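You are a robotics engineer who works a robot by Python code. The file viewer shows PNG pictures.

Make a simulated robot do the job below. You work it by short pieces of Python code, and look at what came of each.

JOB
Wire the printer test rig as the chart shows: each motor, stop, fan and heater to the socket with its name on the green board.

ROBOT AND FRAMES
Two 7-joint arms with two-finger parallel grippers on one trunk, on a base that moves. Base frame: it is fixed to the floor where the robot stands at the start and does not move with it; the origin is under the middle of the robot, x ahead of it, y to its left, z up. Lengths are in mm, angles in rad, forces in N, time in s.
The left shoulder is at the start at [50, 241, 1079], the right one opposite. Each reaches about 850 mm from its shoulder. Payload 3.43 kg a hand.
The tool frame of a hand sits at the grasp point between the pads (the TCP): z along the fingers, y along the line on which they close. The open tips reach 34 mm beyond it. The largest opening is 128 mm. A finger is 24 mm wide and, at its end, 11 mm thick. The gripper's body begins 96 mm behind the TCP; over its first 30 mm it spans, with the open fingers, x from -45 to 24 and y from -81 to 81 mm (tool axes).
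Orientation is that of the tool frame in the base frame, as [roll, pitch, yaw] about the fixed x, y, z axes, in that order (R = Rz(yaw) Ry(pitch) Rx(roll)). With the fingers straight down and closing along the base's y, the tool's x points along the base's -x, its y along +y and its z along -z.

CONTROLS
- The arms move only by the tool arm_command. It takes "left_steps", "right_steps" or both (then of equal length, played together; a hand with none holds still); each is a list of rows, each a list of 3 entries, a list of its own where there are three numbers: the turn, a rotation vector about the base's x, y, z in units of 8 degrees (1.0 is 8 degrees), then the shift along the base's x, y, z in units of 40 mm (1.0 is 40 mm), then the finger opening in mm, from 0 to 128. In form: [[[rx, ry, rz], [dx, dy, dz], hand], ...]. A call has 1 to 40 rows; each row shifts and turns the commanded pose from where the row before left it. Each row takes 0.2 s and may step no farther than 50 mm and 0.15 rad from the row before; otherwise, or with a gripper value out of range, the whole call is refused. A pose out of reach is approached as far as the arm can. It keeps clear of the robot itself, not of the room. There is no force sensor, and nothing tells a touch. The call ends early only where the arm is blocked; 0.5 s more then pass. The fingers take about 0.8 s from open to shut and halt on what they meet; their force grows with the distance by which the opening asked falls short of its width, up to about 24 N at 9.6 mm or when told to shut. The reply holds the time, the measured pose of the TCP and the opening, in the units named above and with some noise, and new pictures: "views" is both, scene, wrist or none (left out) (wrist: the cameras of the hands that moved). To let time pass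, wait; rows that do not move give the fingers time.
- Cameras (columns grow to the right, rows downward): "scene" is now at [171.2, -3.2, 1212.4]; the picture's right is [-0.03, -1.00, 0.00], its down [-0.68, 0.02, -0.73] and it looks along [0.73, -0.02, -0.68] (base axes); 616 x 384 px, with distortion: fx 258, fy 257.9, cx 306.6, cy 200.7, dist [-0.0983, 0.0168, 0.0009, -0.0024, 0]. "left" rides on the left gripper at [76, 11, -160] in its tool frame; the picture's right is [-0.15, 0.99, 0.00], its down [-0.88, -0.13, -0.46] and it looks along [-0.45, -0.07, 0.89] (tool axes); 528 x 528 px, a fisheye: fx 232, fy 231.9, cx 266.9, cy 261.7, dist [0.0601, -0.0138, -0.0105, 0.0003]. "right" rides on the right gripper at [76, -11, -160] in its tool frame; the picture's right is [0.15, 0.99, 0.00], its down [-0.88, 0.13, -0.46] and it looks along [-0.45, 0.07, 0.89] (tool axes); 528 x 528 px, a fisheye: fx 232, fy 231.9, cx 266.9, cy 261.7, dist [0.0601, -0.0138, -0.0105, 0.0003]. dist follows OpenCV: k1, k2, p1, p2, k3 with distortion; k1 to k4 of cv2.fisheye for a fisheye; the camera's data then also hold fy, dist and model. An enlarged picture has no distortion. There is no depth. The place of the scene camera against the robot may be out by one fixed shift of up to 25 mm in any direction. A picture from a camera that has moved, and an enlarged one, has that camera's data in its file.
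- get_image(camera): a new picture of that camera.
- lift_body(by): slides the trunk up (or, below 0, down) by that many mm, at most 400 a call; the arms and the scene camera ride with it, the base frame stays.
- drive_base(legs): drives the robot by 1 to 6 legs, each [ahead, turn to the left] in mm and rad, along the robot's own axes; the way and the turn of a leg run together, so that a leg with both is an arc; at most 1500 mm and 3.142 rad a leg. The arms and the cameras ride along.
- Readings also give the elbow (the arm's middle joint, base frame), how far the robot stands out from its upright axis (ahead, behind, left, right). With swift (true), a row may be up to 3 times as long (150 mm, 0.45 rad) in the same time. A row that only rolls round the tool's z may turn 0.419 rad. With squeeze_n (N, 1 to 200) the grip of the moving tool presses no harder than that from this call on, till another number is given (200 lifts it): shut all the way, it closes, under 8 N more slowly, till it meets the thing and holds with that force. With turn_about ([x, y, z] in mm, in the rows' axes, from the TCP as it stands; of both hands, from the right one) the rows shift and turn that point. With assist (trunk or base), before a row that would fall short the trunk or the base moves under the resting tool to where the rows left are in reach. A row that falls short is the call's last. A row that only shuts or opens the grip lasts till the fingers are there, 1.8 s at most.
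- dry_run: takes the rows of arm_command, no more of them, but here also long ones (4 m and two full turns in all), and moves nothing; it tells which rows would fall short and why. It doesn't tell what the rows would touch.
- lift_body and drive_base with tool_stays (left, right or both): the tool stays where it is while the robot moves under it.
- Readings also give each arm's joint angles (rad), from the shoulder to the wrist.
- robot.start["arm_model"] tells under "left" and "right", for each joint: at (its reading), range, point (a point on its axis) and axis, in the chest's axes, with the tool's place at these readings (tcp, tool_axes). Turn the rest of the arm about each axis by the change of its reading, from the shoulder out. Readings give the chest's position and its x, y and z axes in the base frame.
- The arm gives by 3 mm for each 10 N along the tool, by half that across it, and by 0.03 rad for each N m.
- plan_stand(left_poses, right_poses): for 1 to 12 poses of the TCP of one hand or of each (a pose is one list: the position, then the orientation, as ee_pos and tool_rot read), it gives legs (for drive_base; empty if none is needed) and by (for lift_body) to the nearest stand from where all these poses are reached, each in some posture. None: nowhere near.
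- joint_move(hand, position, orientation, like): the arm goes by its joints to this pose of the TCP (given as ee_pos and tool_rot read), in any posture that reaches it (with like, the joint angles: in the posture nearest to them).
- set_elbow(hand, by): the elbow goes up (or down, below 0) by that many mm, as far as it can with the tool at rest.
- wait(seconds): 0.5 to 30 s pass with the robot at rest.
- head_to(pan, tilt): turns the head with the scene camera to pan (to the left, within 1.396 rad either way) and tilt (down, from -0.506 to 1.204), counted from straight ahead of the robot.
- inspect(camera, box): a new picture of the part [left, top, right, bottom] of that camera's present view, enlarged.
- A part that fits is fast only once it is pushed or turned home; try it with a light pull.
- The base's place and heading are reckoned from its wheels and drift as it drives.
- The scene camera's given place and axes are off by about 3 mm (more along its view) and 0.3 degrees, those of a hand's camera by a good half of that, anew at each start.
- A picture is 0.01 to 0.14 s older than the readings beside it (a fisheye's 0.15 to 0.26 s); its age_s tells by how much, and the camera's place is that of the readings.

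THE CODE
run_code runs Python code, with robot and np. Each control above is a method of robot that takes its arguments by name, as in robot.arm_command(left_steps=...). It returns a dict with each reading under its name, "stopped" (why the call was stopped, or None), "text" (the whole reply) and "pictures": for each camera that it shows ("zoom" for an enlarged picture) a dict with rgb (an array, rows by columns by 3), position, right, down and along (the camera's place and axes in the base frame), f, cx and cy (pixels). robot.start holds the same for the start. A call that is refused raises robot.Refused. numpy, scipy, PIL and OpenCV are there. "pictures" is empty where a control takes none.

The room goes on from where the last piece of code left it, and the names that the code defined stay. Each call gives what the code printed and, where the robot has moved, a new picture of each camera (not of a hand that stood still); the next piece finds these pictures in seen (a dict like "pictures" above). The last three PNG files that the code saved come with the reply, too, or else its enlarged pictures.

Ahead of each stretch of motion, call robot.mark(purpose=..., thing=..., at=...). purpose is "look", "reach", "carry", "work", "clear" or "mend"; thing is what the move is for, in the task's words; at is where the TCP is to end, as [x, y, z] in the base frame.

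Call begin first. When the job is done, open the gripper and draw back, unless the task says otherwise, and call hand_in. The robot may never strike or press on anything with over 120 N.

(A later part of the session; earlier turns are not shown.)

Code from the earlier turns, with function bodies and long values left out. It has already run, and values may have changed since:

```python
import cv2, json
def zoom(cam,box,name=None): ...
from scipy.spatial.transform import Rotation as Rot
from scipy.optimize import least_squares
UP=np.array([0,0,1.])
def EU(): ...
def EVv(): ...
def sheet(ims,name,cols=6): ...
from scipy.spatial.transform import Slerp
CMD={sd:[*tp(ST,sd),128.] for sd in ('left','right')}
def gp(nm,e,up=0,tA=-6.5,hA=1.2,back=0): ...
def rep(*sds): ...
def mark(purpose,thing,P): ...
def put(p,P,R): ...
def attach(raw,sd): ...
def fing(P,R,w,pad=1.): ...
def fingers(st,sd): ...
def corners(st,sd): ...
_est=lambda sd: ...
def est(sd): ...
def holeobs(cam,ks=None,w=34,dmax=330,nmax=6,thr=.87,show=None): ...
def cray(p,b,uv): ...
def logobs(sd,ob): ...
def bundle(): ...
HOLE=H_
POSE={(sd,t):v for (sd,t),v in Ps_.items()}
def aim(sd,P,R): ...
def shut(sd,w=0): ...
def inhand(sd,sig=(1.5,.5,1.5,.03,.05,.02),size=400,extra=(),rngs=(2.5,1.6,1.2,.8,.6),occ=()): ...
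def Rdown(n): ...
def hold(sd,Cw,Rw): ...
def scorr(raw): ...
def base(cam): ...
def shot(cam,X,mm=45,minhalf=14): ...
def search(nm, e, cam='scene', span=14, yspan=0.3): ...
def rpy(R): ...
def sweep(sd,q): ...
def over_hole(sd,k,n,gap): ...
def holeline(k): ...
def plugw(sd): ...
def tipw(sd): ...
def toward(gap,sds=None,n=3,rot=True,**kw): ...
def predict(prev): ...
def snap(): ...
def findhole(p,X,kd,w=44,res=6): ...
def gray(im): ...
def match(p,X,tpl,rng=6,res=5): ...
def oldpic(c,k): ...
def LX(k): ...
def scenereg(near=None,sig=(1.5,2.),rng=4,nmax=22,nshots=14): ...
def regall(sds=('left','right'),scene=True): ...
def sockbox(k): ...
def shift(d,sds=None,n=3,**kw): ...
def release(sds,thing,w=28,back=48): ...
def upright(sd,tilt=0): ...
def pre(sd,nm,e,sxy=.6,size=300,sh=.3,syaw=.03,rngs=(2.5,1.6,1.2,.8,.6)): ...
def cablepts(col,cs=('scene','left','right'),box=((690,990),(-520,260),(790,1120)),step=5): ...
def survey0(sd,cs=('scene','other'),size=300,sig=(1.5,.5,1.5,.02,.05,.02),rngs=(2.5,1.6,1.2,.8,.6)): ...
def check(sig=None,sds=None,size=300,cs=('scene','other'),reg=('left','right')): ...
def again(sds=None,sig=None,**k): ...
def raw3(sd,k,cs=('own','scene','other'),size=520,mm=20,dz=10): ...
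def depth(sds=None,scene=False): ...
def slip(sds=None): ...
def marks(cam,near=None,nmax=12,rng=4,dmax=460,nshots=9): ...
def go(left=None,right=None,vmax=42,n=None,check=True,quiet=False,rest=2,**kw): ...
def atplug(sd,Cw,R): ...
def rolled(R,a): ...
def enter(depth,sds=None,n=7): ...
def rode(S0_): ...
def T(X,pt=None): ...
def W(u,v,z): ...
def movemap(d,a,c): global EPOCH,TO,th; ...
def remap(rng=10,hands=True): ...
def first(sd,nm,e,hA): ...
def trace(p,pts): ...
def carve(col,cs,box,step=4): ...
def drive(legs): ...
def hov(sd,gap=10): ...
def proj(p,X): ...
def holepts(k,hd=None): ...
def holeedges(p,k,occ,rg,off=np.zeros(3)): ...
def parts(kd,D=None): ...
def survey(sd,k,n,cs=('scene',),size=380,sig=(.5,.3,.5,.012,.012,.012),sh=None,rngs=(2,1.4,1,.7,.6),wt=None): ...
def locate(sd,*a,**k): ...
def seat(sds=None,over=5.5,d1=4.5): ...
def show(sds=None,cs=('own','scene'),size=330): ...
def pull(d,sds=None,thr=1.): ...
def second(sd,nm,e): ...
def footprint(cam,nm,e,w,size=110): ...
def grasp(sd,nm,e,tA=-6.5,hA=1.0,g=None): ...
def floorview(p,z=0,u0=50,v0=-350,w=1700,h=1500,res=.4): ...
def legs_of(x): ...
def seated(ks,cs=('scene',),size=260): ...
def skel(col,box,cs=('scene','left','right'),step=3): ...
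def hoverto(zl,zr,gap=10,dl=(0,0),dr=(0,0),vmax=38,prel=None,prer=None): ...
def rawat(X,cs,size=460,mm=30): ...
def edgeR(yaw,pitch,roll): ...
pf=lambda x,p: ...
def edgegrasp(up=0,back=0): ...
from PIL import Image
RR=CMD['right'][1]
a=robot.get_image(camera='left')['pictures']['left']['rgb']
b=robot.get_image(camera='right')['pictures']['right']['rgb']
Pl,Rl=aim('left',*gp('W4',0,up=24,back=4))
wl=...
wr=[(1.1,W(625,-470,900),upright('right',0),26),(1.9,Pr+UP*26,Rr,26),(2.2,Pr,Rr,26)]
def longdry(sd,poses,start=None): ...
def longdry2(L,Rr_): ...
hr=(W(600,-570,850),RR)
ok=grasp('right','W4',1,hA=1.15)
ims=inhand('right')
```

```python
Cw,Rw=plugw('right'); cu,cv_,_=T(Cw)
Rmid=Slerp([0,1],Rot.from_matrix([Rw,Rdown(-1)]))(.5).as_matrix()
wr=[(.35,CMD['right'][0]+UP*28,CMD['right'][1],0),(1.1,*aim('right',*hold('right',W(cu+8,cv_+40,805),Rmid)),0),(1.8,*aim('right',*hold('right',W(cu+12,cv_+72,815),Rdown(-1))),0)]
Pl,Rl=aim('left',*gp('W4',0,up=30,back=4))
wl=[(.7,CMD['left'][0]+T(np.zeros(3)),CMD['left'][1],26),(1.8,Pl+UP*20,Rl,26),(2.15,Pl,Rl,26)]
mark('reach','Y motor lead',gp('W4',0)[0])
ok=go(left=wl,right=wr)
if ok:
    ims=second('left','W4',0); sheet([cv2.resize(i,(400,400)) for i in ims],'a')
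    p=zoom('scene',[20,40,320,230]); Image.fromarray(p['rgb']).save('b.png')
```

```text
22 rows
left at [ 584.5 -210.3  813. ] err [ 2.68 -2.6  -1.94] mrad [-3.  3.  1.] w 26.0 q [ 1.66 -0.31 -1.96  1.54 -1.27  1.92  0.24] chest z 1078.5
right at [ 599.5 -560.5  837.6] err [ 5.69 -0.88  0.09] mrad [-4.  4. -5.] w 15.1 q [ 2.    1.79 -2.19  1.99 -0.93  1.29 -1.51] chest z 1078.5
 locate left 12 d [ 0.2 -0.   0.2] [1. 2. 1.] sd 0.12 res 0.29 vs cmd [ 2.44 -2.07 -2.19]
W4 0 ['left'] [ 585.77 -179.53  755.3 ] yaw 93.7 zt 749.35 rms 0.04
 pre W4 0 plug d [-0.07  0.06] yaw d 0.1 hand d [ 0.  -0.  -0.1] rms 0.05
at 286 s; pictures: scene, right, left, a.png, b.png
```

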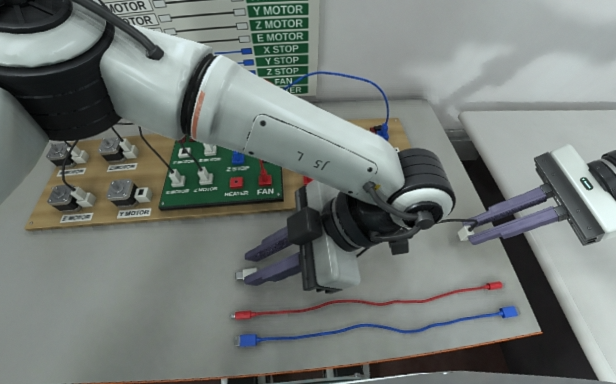

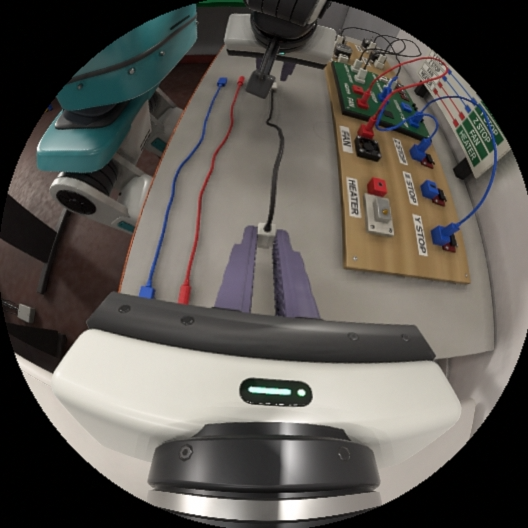

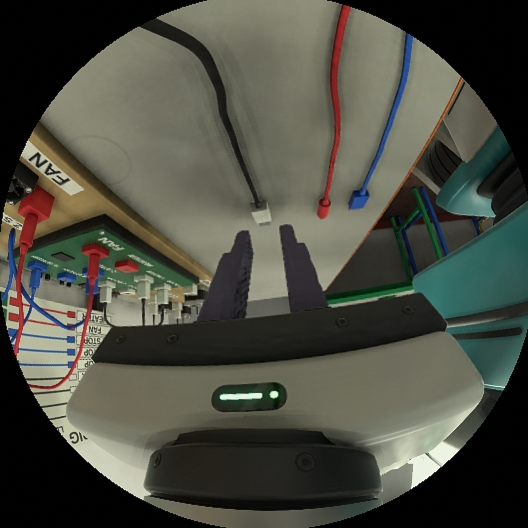

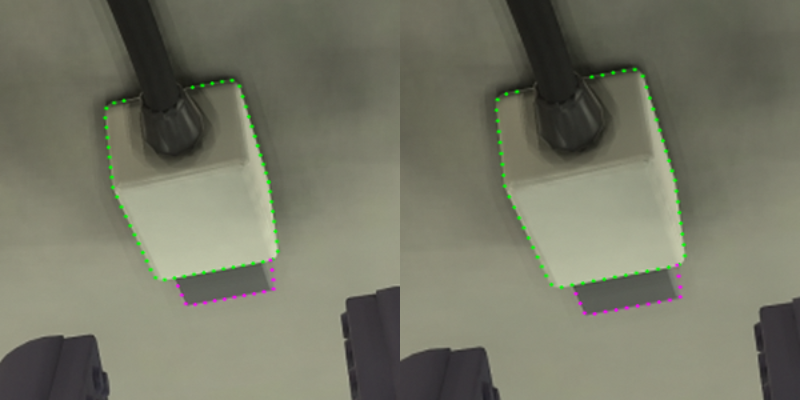

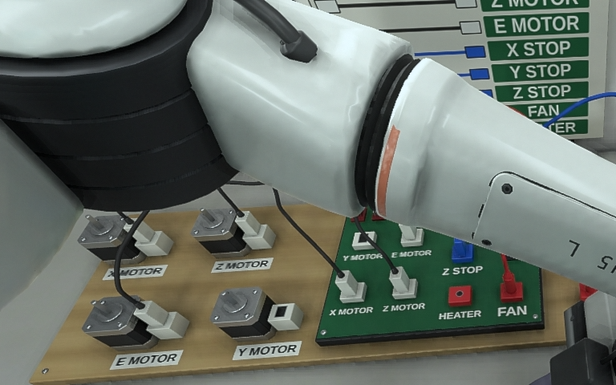

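```python
mark('reach','Y motor lead',gp('W4',0)[0])
ok=grasp('left','W4',0,hA=1.15); print(ok)
ims=inhand('left'); sheet(ims+rawat(plugw('left')[0],['left'],size=400,mm=45),'a')
pR=shot('right',W(860,30,850),190); pS=shot('scene',W(830,-20,830),130); pLf=shot('left',W(850,-40,850),150)
sheet([cv2.resize(p['rgb'],(int(p['rgb'].shape[1]*600/p['rgb'].shape[0]),600),interpolation=cv2.INTER_CUBIC)[:,:600] for p in (pR,pLf)],'b')
Image.fromarray(pS['rgb']).save('c.png'); print(pR['rgb'].shape,pS['rgb'].shape)
```

```text
grasp left W4 w 14.9 err [ 3.1  0.4 -1.6]
True
 inhand left step [-0.31 -0.03 -0.27] [ 0.1 -0.3  0.1] total [-0.31 -0.03 -0.27] [ 0.1 -0.3  0.1] sd [1.15 0.15 0.55] [0.9 0.5 0.6] rms 0.03
(528, 528, 3) (385, 616, 3)
at 289 s; pictures: scene, left, a.png, b.png, c.png
```

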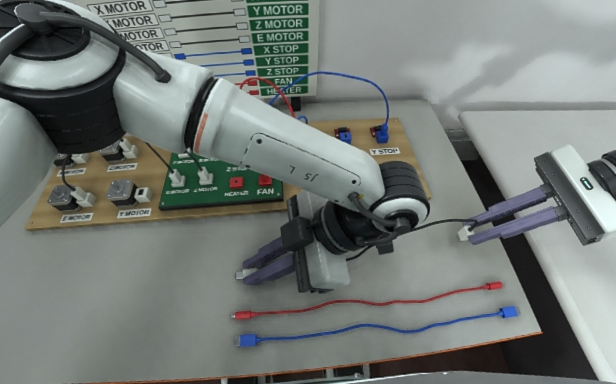

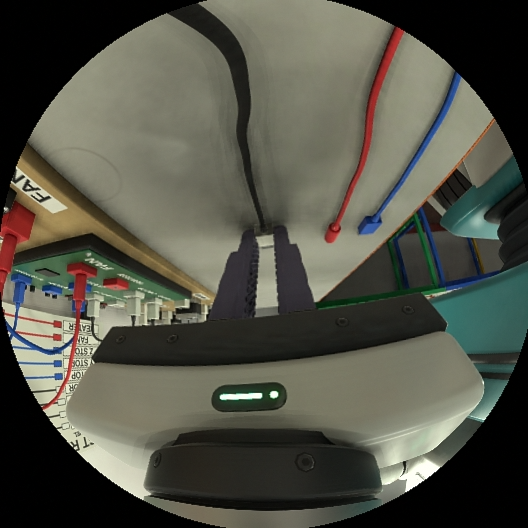

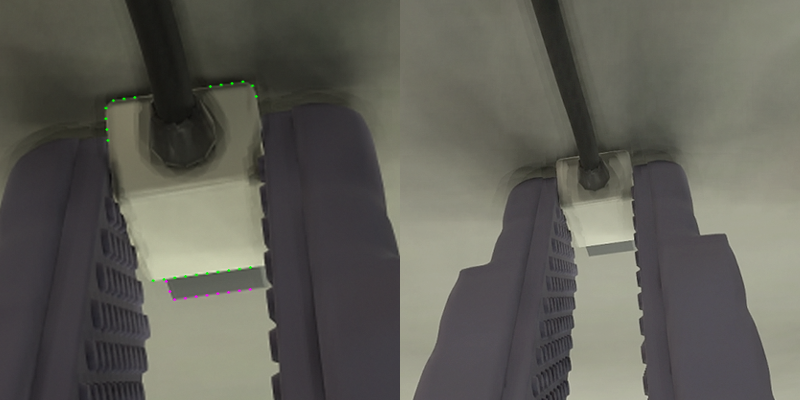

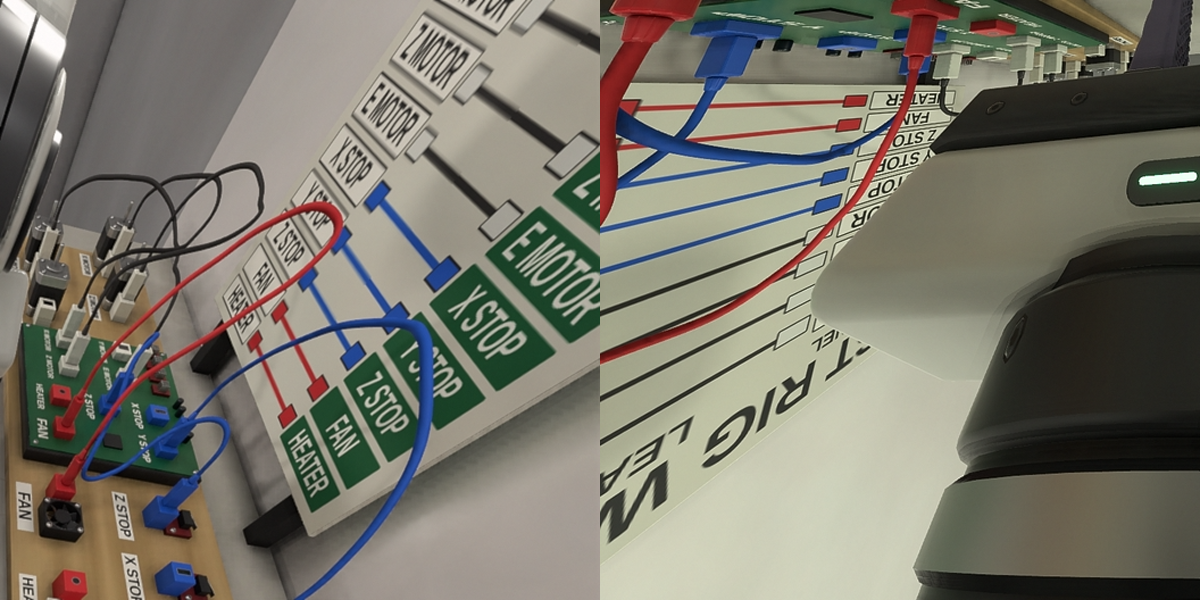

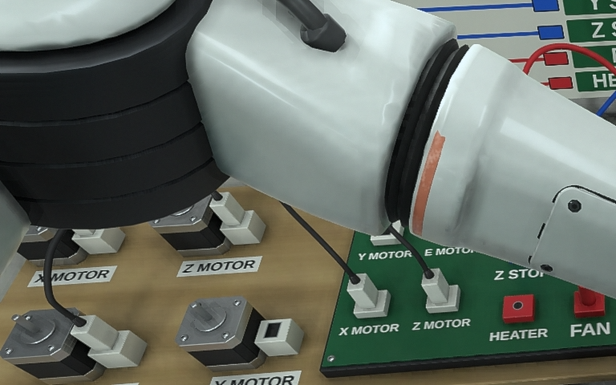

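```python
import os,glob
fs=sorted(glob.glob('*.png'),key=os.path.getmtime); print(os.getcwd(),len(fs)); print([f for f in fs if 'zoom' not in f][-40:])
from PIL import Image
f_=[f for f in fs if 'right' in f][-3:]
for f1 in f_: print(f1,Image.open(f1).info)
```

```text
/workdir/runs/start0 3
['a.png', 'b.png', 'c.png']
at 289 s; pictures: none, as the robot has not moved
```

```python
print([k for k in POSE if k[1]>268]); print(type(a),getattr(a,'shape',0),getattr(b,'shape',0))
t273=[k[1] for k in POSE if 272<k[1]<275][0]
qa=dict(base('left')); qa['rgb']=a; qa=put(qa,*POSE['left',t273])
qb=dict(base('right')); qb['rgb']=b; qb=put(qb,*POSE['right',t273])
def crop(p,box,k):
    im=cv2.resize(p['rgb'][box[1]:box[3],box[0]:box[2]],None,fx=k,fy=k,interpolation=cv2.INTER_CUBIC).copy()
    for h in ['bY','bX','bZ','bE','pZ','pX','pE','pY']:
        c=(proj(p,HOLE[h])+.5-box[:2])*k; cv2.circle(im,tuple(int(t) for t in c),3,(255,0,255),-1)
    return im
Image.fromarray(crop(qb,np.array([300,85,460,235]),6)).save('a.png')
Image.fromarray(crop(qa,np.array([260,100,510,330]),4)).save('b.png')
Image.fromarray(cv2.resize(pR['rgb'][100:400,0:300],None,fx=3,fy=3,interpolation=cv2.INTER_CUBIC)).save('c.png')
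```

```text
[('left', 268.9), ('right', 268.9), ('left', 273.2), ('right', 273.2), ('right', 279.5), ('left', 286.2)]
<class 'numpy.ndarray'> (528, 528, 3) (528, 528, 3)
at 289 s; pictures: a.png, b.png, c.png
```

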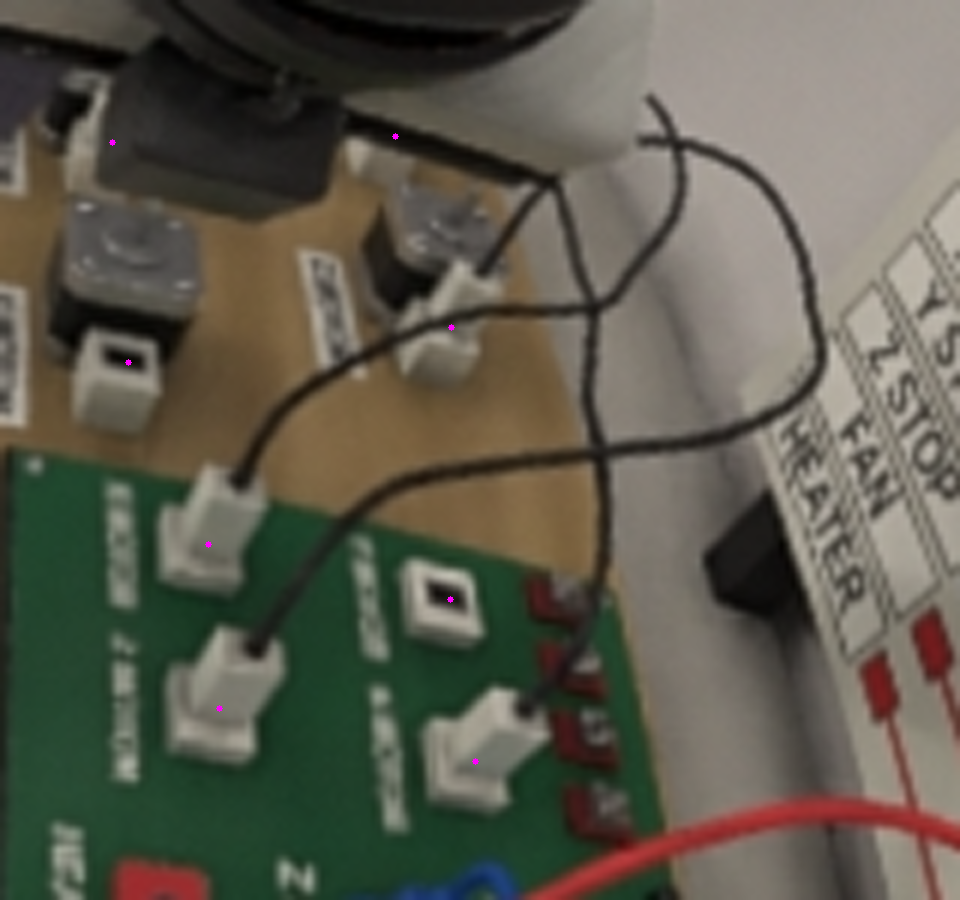

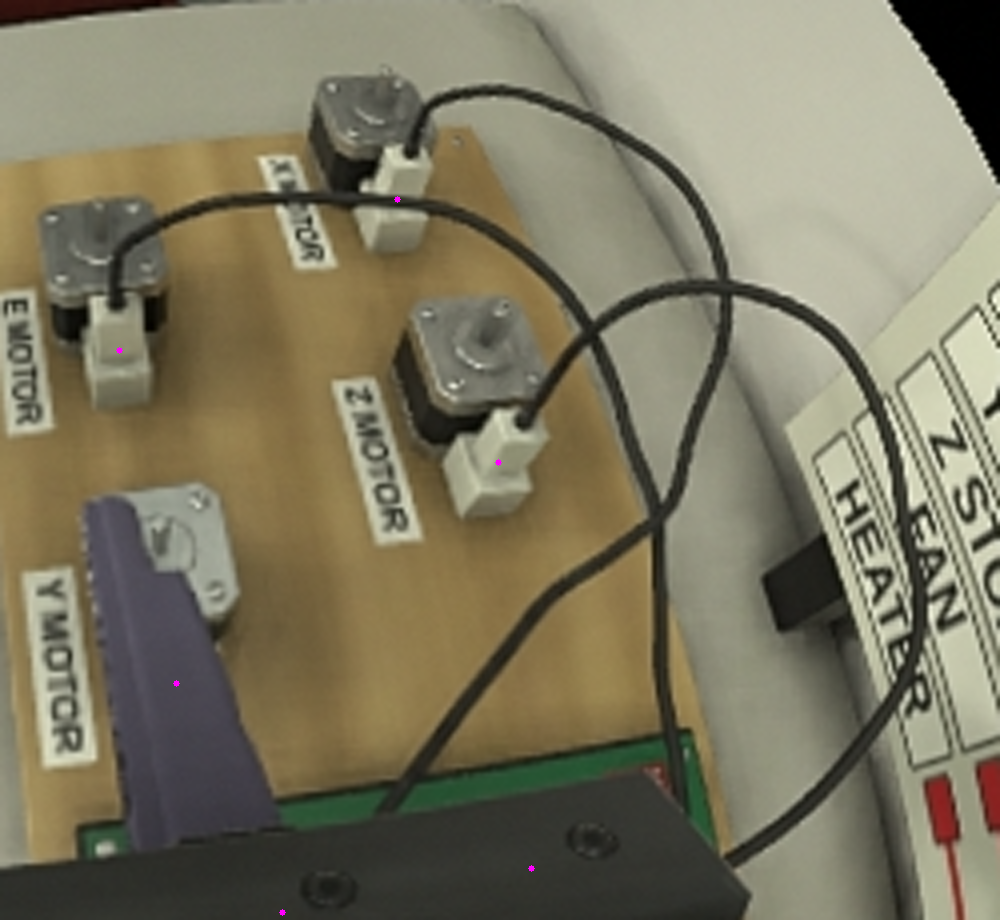

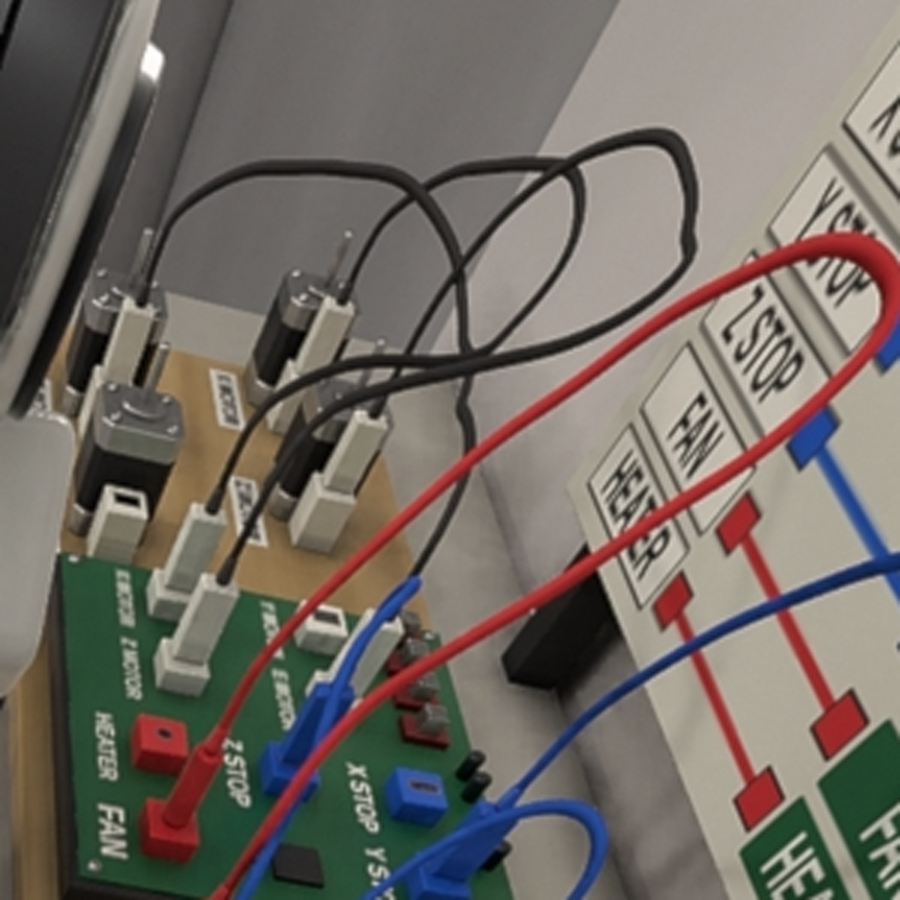

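```python
from scipy.interpolate import CubicSpline
def cu_(pts,o,k): return np.array(pts,float)/k+np.array(o)-.5
TR={'X':[(qb,cu_([(240,480),(275,415),(340,370),(420,328),(500,310),(605,305),(655,245),(682,200),(675,135),(650,95)],(300,85),6)),
 (qa,cu_([(385,810),(470,695),(545,600),(660,520),(690,440),(728,320),(715,235),(665,165),(580,113),(495,90),(435,103),(412,150)],(260,100),4)),
 (pR,cu_([(215,510),(240,440),(280,388),(340,362),(420,360),(480,355),(530,300),(570,245),(582,195),(560,165),(480,165),(420,190),(375,235),(345,295)],(0,100),3)),
 (pS,np.array([(360,285),(340,262),(315,238),(285,205)],float))],
'Z':[(qb,cu_([(255,645),(300,570),(360,510),(400,480),(500,460),(620,448),(730,432),(800,398),(822,360),(808,270),(765,185),(700,148),(640,138)],(300,85),6)),
 (qa,cu_([(730,860),(830,785),(900,700),(920,620),(905,520),(890,430),(850,350),(790,300),(710,287),(640,300),(585,340),(525,420)],(260,100),4)),
 (pR,cu_([(225,580),(265,490),(320,420),(380,388),(480,362),(580,335),(650,300),(690,255),(690,170),(665,133),(610,145),(550,180),(470,250),(420,325),(378,410)],(0,100),3)),
 (pS,np.array([(432,275),(415,250),(392,228)],float))],
'E':[(qb,cu_([(530,705),(575,660),(598,590),(605,500),(590,420),(592,320),(575,250),(555,185)],(300,85),6)),
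 (qa,cu_([(680,800),(660,680),(658,520),(630,420),(590,330),(530,255),(450,210),(350,198),(230,202),(150,225),(118,255),(115,300)],(260,100),4)),
 (pR,cu_([(415,575),(455,510),(468,450),(462,400),(465,320),(455,245),(415,185),(360,170),(270,165),(205,190),(165,230),(145,300)],(0,100),3))]}
def fitcable(A,B,obs,L=385,N=13,bulge=(60,0,70),init=None):
    s=np.linspace(0,1,N); X0=A+(B-A)*s[:,None]+np.sin(np.pi*s)[:,None]**.6*(bulge[0]*EU()+bulge[1]*EVv()+bulge[2]*UP) if init is None else init
    ss=np.linspace(0,1,120)
    def cur(x): return np.vstack([A,x.reshape(-1,3),B])
    def rs(x):
        X=cur(x); C=CubicSpline(s,X)(ss); e=[]
        for p,uv in obs:
            q=proj(p,C); a_,d=q[:-1],np.diff(q,axis=0); t=np.clip(((uv[:,None]-a_)*d).sum(2)/((d*d).sum(1)+1e-9),0,1); D=uv[:,None]-(a_+t[...,None]*d); i=(D**2).sum(2).argmin(1)
            sc=np.linalg.norm(C[i]-p['position'],axis=1)/p['f']; e.append((D[np.arange(len(uv)),i]*sc[:,None]).ravel()/1.5)
        dl=np.linalg.norm(np.diff(X,axis=0),axis=1); e+=[(dl-L/(N-1))/2,np.diff(X,2,axis=0).ravel()/12]
        return np.concatenate(e)
    o=least_squares(rs,X0[1:-1].ravel(),loss='soft_l1',max_nfev=80); X=cur(o.x); return X,o.cost
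CAB={}
for k in 'XZE':
    X,c=fitcable(HOLE['b'+k]+UP*26,HOLE['p'+k]+UP*26,TR[k]); CAB[k]=np.array([T(x) for x in X]); print(k,round(c,1)); print(CAB[k].round(0).T)
```

```text
X 18.3
[[773. 778. 803. 827. 855. 885. 903. 918. 917. 907. 892. 875. 873.]
 [-38. -30.  -9.  12.  29.  42.  68.  94. 125. 156. 184. 204. 212.]
 [809. 840. 846. 843. 843. 845. 853. 867. 874. 869. 859. 840. 807.]]
Z 16.3
[[773. 775. 798. 829. 859. 889. 915. 921. 916. 905. 884. 872. 873.]
 [-93. -88. -69. -59. -47. -35. -15.  16.  48.  77.  91.  92.  92.]
 [809. 842. 856. 863. 869. 875. 885. 892. 899. 891. 870. 840. 807.]]
E 10.1
[[848. 856. 862. 863. 871. 881. 879. 868. 846. 816. 786. 757. 753.]
 [-93. -77. -47. -15.  16.  46.  78. 106. 128. 139. 147. 151. 152.]
 [809. 835. 843. 846. 845. 844. 848. 859. 863. 859. 854. 839. 807.]]
at 289 s; pictures: none, as the robot has not moved
```

```python
JOB=dict(left=('bY',1),right=('pY',-1))
Cw,Rw=plugw('left'); cu,cv_,_=T(Cw)
Rmid=Slerp([0,1],Rot.from_matrix([Rw,Rdown(1)]))(.5).as_matrix()
H=lambda sd,u,v,z,R:(*aim(sd,*hold(sd,W(u,v,z),R)),0)
wl=[(.35,CMD['left'][0]+UP*28,CMD['left'][1],0),(1.2,*H('left',625,-140,830,Rmid)),(2.0,*H('left',715,-60,895,Rdown(1))),(2.7,*H('left',818,-34,905,Rdown(1)))]
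wr=[(.35,CMD['right'][0],CMD['right'][1],0),(1.2,*H('right',615,-465,835,Rdown(-1))),(2.0,*H('right',640,-340,855,Rdown(-1))),(2.7,*H('right',660,-225,860,Rdown(-1)))]
mark('carry','Y motor lead',over_hole('left','bY',1,0)[0])
ok=go(left=wl,right=wr,vmax=38)
if ok:
    regall(); ims=survey0('left')+survey0('right'); sheet(ims,'a',cols=3)
    pR2=shot('right',W(830,-30,860),130); pL2=shot('left',W(835,-40,830),90)
    sheet([pR2['rgb'],pL2['rgb']],'b')
```

```text
23 rows
left at [817.7  -7.  927.1] err [ 2.1  -1.67 -1.68] mrad [-1. -6.  3.] w 14.9 q [ 1.54  0.99 -1.48  1.4  -0.87  1.33 -1.23] chest z 1078.0
right at [ 660.4 -251.5  882.6] err [ 5.97  0.66 -0.72] mrad [3. 5. 1.] w 15.1 q [ 1.95  0.81 -2.12  2.17 -1.04  0.46 -0.63] chest z 1078.0
 locate left 14 d [ 0.5  1.7 -0.1] [-1. -1. -1.] sd 0.28 res 0.14 vs cmd [ 2.62 -0.16 -1.64]
 locate right 13 d [-0.  -0.1 -0.3] [-3.  2. -1.] sd 0.3 res 0.18 vs cmd [ 5.8  -0.08 -1.38]
 scenereg 22 d [ 0.5 -0.1  0.2] [0.5 0.2 0.5] res 0.26
  left in hand [-0.2 -0.  -0.4] [ 0.6 -1.   0.1] sd [0.27 0.14 0.15] rms 0.11
  right in hand [-0.3 -0.2 -0.7] [ 0.1 -2.3 -0.5] sd [0.3  0.17 0.21] rms 0.09
at 294 s; pictures: scene, right, left, a.png, b.png
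```

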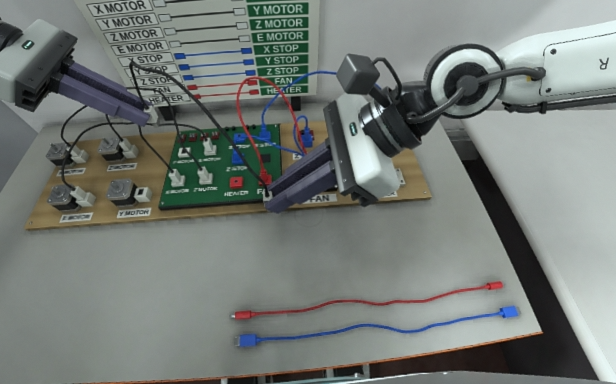

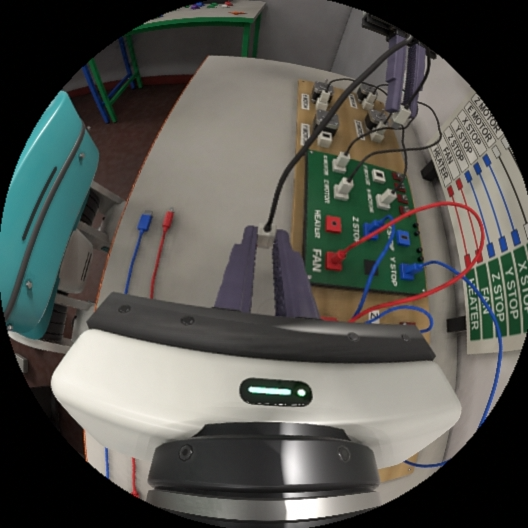

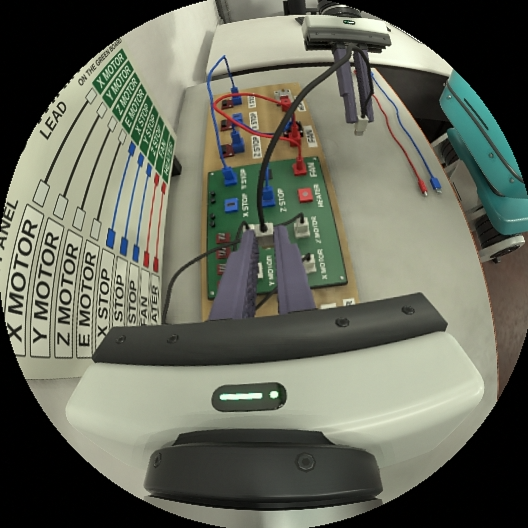

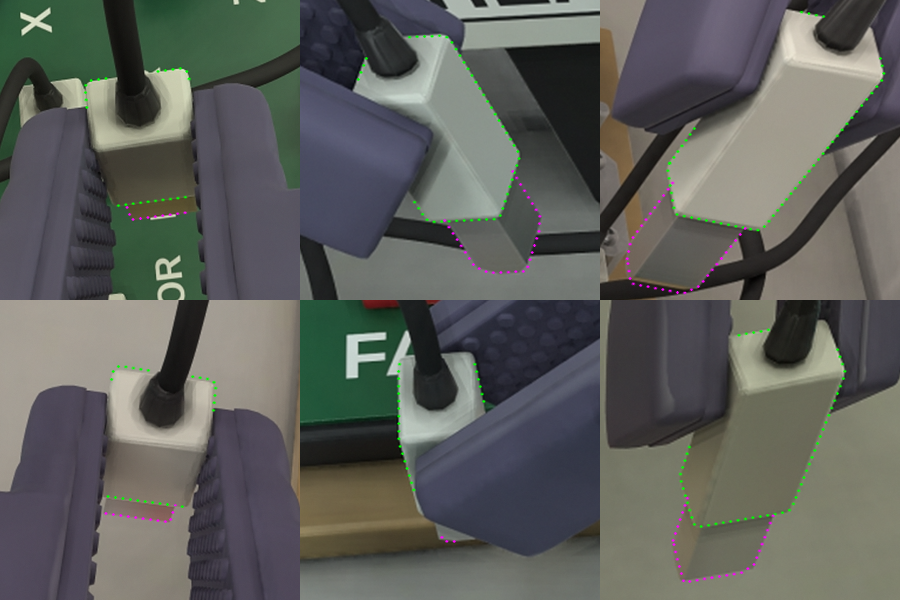

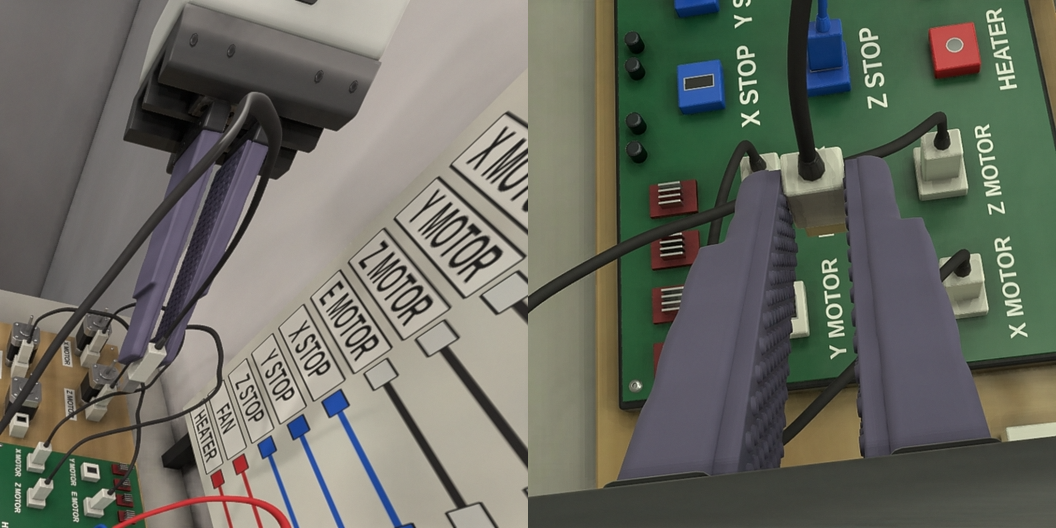

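```python
P,R=hov('left',10)
wl=[(1.3,*H('left',821,-34,835,Rdown(1))),(2.0,P+UP*3-EU()*8,R,0),(2.4,P,R,0)]
mark('carry','Y motor lead',over_hole('left','bY',1,0)[0])
ok=go(left=wl,vmax=20)
if ok:
    regall(); ims=survey('left','bY',1,cs=('scene','other')); sheet(ims,'a')
    pR2=shot('right',W(840,-10,830),90); pL2=shot('left',W(848,-38,810),70); pS2=shot('scene',W(848,0,830),90)
    sheet([pR2['rgb'],pL2['rgb']],'b'); Image.fromarray(pS2['rgb']).save('c.png')
```

```text
11 rows
left at [846.1 -10.5 837.7] err [ 0.92 -0.99 -2.45] mrad [-4. -5.  2.] w 14.9 q [ 1.37  0.88 -1.5   1.2  -0.86  1.24 -1.42] chest z 1081.4
 locate left 13 d [ 1.2  1.4 -0.4] [ 1.  1. -1.] sd 0.24 res 0.14 vs cmd [ 2.75 -0.42 -2.  ]
 locate right 13 d [ 0.5  0.6 -0.2] [-3.  0. -0.] sd 0.29 res 0.14 vs cmd [ 5.96  0.16 -1.28]
 scenereg 20 d [ 0.4 -0.4  0.3] [0.9 0.1 0.7] res 0.18
  left bY tip-hole [-0.14 -0.61  9.42] tilt [-0.3  0.2  0.2] | in hand [-0.  -0.1 -0.5] [ 0.5 -0.8  0.2] hand d [-0.24 -0.14 -0.05] hole pts 18
at 296 s; pictures: scene, left, a.png, b.png, c.png
```

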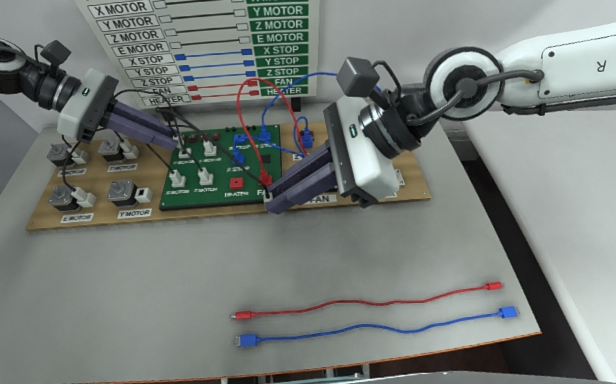

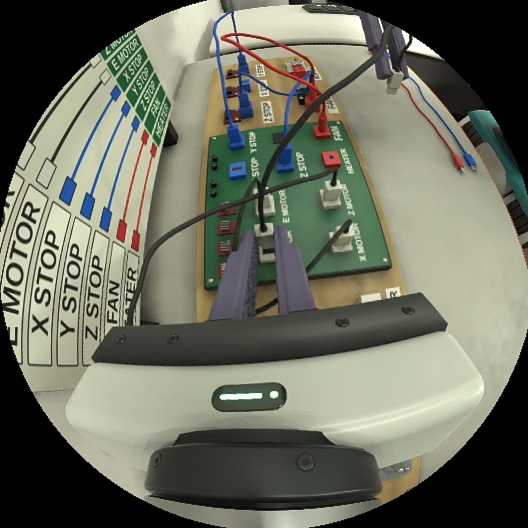

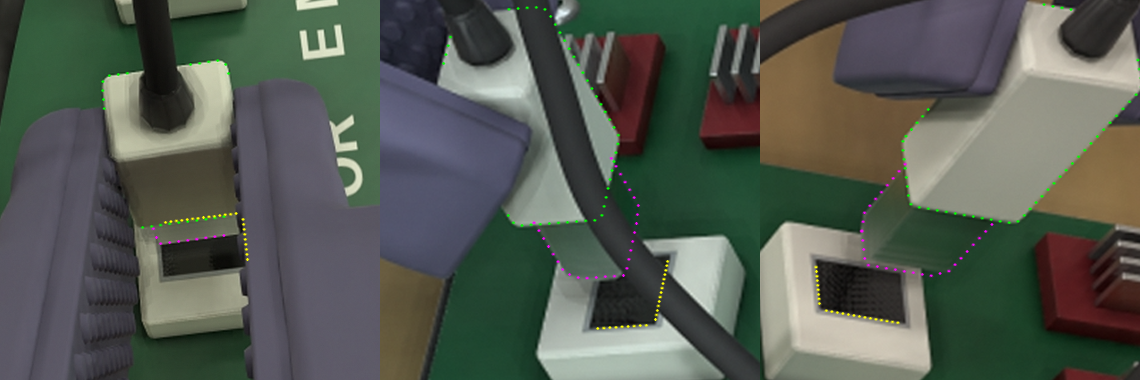

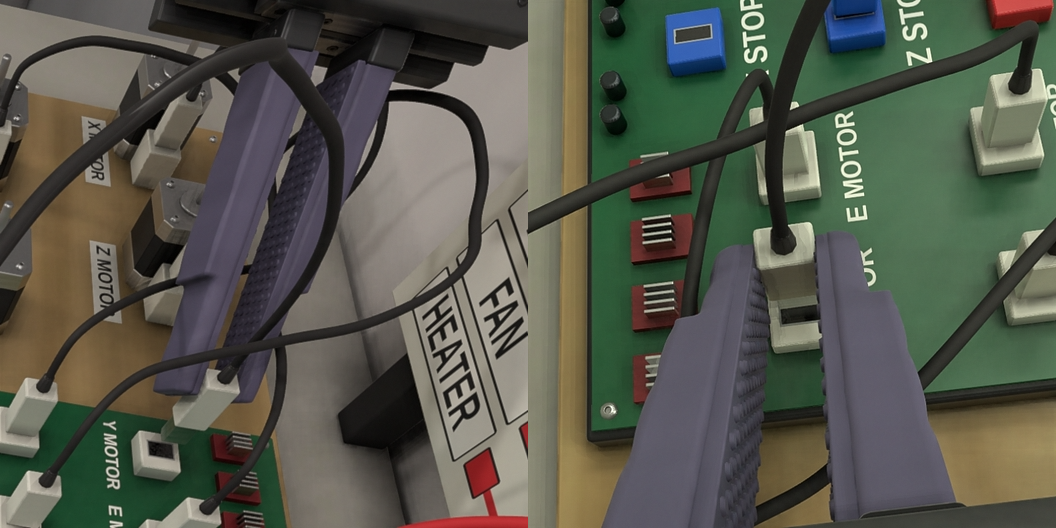

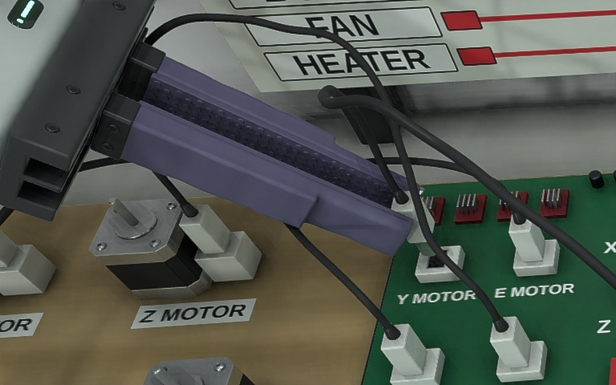

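```python
mark('work','Y motor lead',over_hole('left','bY',1,-12)[0])
ok=seat(['left'],over=5.8); print(ok); show(['left'],cs=('own','scene','other'),size=380); rep('left')
```

```text
locate left 12 d [ 0.3  1.2 -0.6] [1. 1. 0.] sd 0.23 res 0.13 vs cmd [ 2.73 -0.24  0.17]
   left bY tip-hole [ 0.27  0.19 -2.2 ] w 14.9
 locate left 12 d [ 0.7  1.1 -0.3] [ 1. -0.  0.] sd 0.22 res 0.13 vs cmd [2.79 0.05 3.32]
   left bY tip-hole [  0.39   0.14 -12.04] w 14.9
 scenereg 22 d [ 0.5 -0.3  0.1] [0.9 0.1 0.9] res 0.2
   left rear-face fit [ 0.05  0.06 -0.02] sd [0.16 0.11 0.08] depth 12.09
True
left at [847.6 -10.6 816.6] err [ 2.38 -1.41  3.43] mrad [-13.  -5.   6.] w 14.9 q [ 1.33  0.86 -1.49  1.17 -0.86  1.23 -1.47] chest z 1080.9
at 300 s; pictures: scene, left, a.png
```

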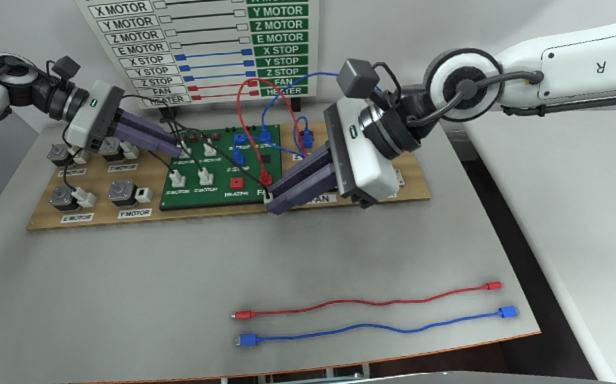

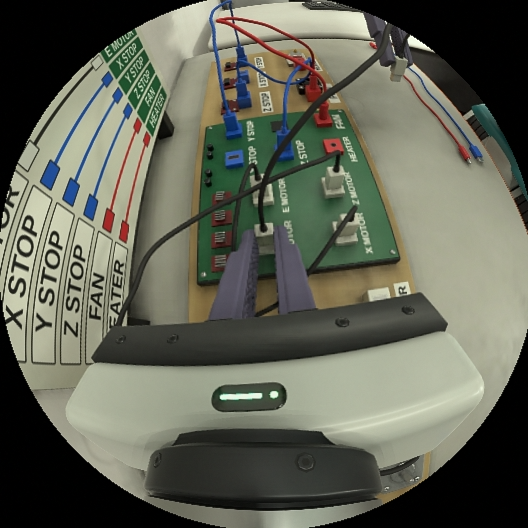

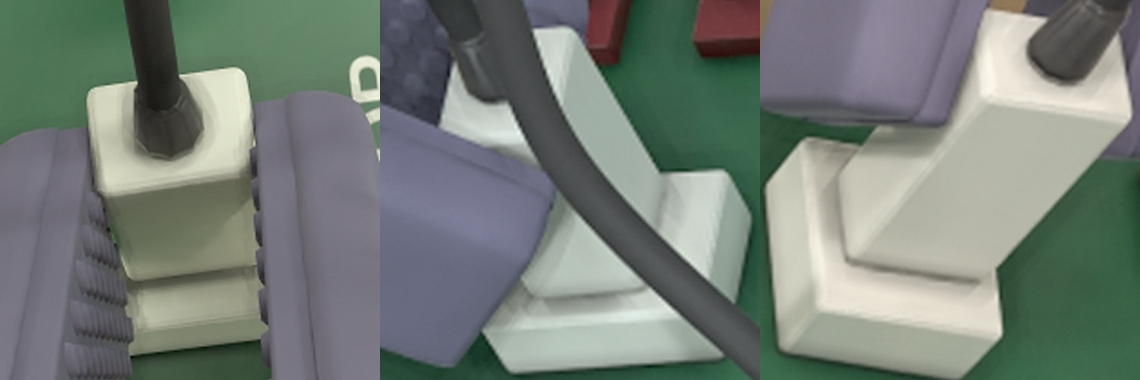

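```python
mark('work','Y motor lead',CMD['left'][0])
ok=pull(dict(left=7.1),['left']); print(ok)
if ok:
    print(release(['left'],'Y motor lead',back=55))
    pR2=shot('right',W(850,30,860),150); pS2=shot('scene',W(848,40,850),150)
    sheet([pR2['rgb']],'a'); Image.fromarray(pS2['rgb']).save('c.png')
```

```text
locate left 12 d [ 0.7  0.6 -0.9] [ 1.  1. -1.] sd 0.22 res 0.12 vs cmd [ 2.84 -0.69 -3.3 ]
   left bY tip-hole [  0.4    0.15 -12.02] w 14.9
moved {'left': 0.02}
True
True
at 303 s; pictures: scene, left, a.png, c.png
```

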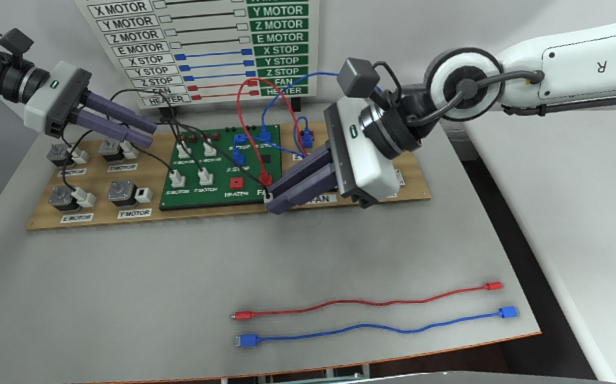

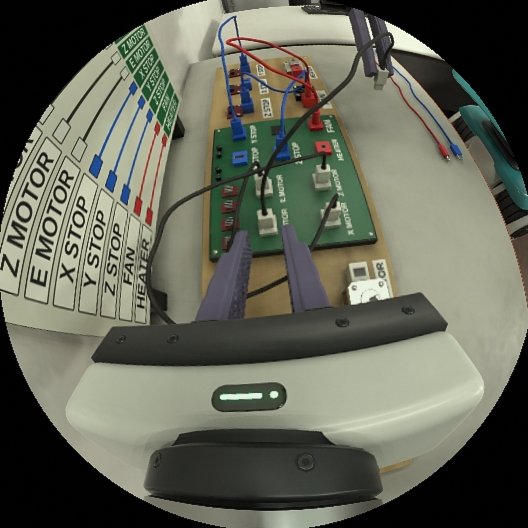

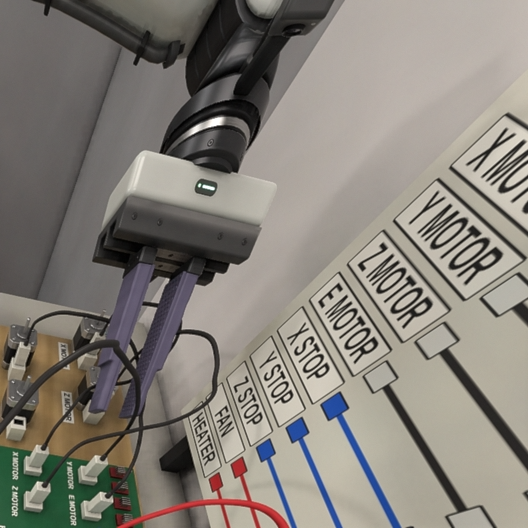

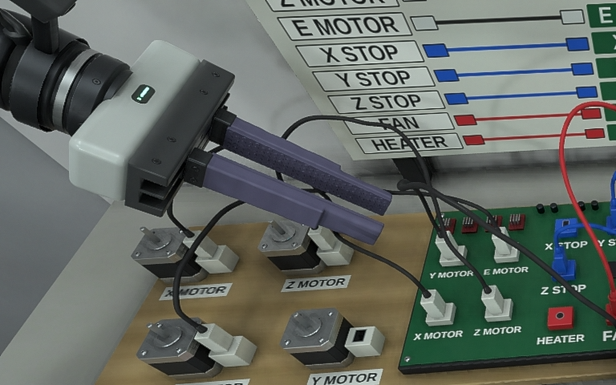

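```python
JOB=dict(right=('pY',-1))
RLl=CMD['left'][1]; zl=RLl[:,2]
wl=[(.6,CMD['left'][0]-zl*40+UP*22,RLl,28),(1.5,W(760,150,930),RLl,28),(2.2,W(680,190,915),RLl,28)]
wr=[(.4,*H('right',661,-205,860,Rdown(-1))),(1.5,*H('right',668,-40,858,Rdown(-1))),(2.2,*H('right',712,22,845,Rdown(-1)))]
mark('carry','Y motor lead',over_hole('right','pY',-1,0)[0])
ok=go(left=wl,right=wr,vmax=32)
if ok:
    regall()
    pR2=shot('right',W(790,0,880),130); pL2=shot('left',W(790,-10,880),150); pS2=shot('scene',W(790,-30,880),150)
    sheet([pR2['rgb'],pL2['rgb']],'b'); Image.fromarray(pS2['rgb']).save('c.png'); sheet(survey0('right'),'a')
```

```text
15 rows
left at [681.7 189.1 917.2] err [ 1.73 -0.94  2.2 ] mrad [-4. -5.  0.] w 28.1 q [ 1.45  1.52 -1.44  1.45 -0.78  1.62 -1.61] chest z 1078.6
right at [711.1  -7.5 866.5] err [ 3.89  0.19 -0.48] mrad [-2.  6. -3.] w 15.1 q [ 1.78 -0.   -1.98  1.51 -1.04  0.38 -0.37] chest z 1078.6
 locate left 6 d [ 0.8  1.7 -1.1] [-0. -1.  0.] sd 0.36 res 0.09 vs cmd [ 2.97  0.48 -0.3 ]
 locate right 4 d [ 0.5  0.7 -0.3] [-4.  0.  1.] sd 0.52 res 0.11 vs cmd [ 5.5   0.08 -1.85]
 scenereg 23 d [ 0.3 -0.   0.4] [ 0.3 -0.1  0.3] res 0.24
  right in hand [ 0.2 -0.1 -0.7] [-0.  -2.2 -0.4] sd [0.28 0.12 0.17] rms 0.11
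at 306 s; pictures: scene, right, left, b.png, c.png, a.png
```

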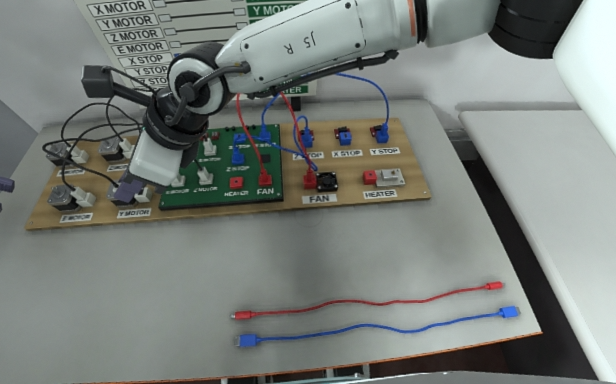

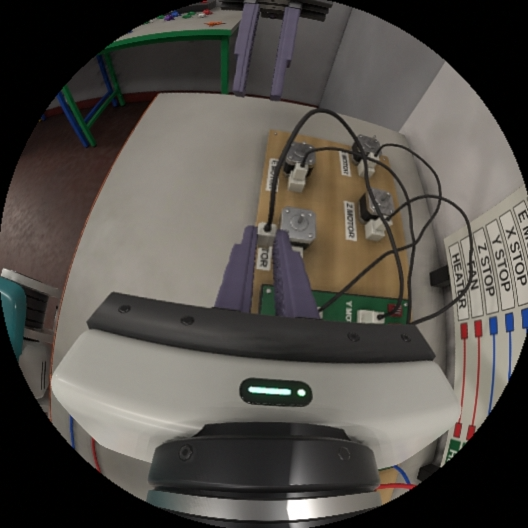

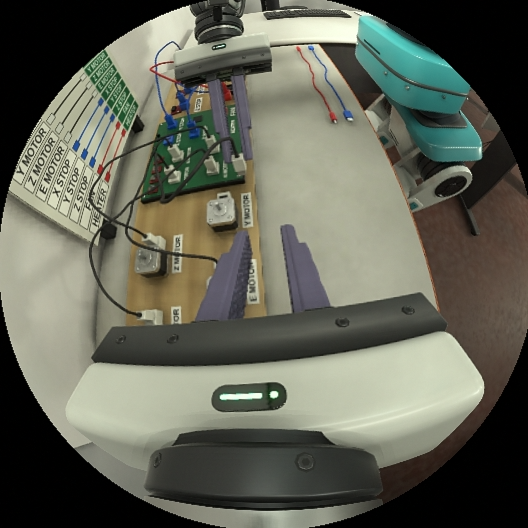

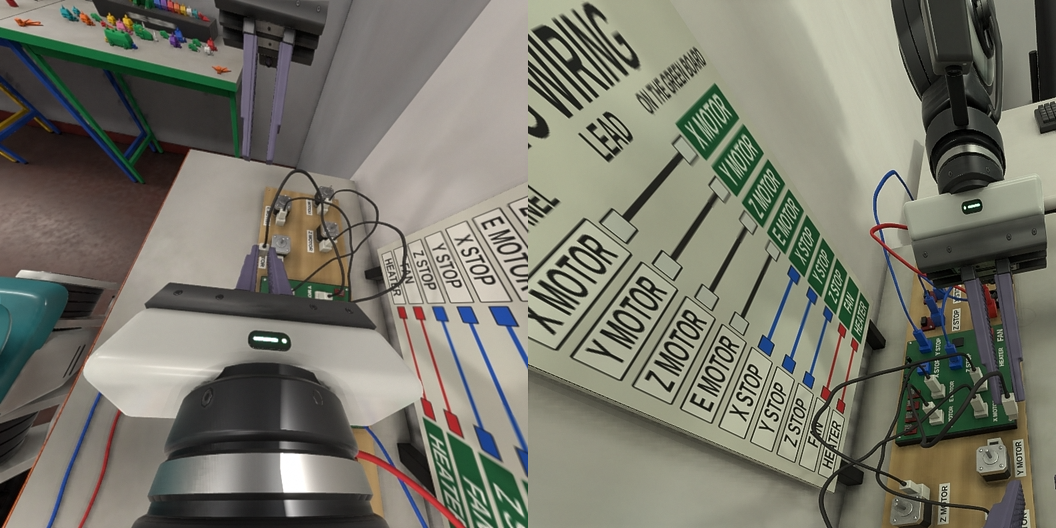

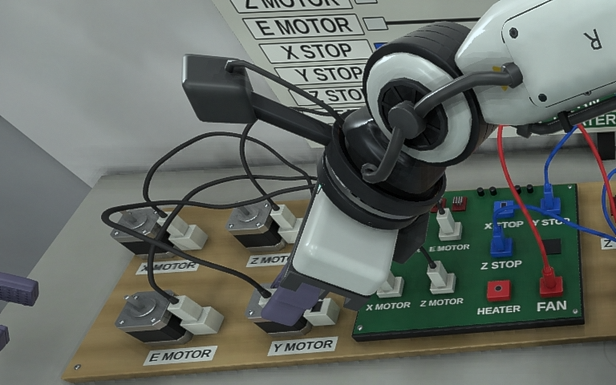

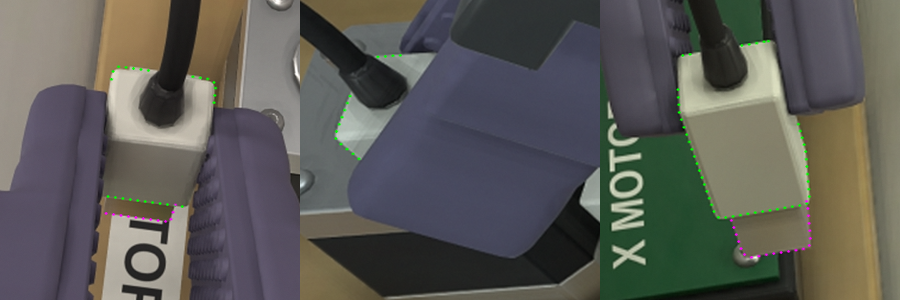

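```python
P,R=hov('right',10)
mark('carry','Y motor lead',over_hole('right','pY',-1,0)[0])
ok=go(right=[(1,P+UP*10-EU()*6-EVv()*2,R,0),(1.6,P,R,0)],vmax=14)
if ok:
    regall(); ims=survey('right','pY',-1,cs=('scene','other')); sheet(ims,'a')
    pL2=shot('left',W(770,-30,830),90); pS2=shot('scene',W(770,-30,830),90)
    sheet([pL2['rgb']],'b'); Image.fromarray(pS2['rgb']).save('c.png')
```

```text
8 rows
right at [752.6   3.7 838.1] err [ 5.17  1.04 -0.11] mrad [-5. -1. -7.] w 15.1 q [ 1.62 -0.04 -1.91  1.29 -1.02  0.48 -0.55] chest z 1078.6
 locate left 6 d [ 0.7  1.9 -1.3] [0. 0. 1.] sd 0.38 res 0.1 vs cmd [ 3.03  0.46 -0.29]
 locate right 7 d [ 0.7  0.6 -0.4] [-1.  3. -1.] sd 0.28 res 0.09 vs cmd [ 6.31  0.86 -1.55]
 scenereg 23 d [0.2 0.  0.3] [ 0.2 -0.1  0.2] res 0.23
  right pY tip-hole [ 1.24  0.63 10.62] tilt [ 0.6 -0.4 -0.2] | in hand [-0.  -0.3 -0.4] [-0.1 -1.7 -0.3] hand d [ 0.17 -0.06  0.13] hole pts 17
at 308 s; pictures: scene, right, a.png, b.png, c.png
```

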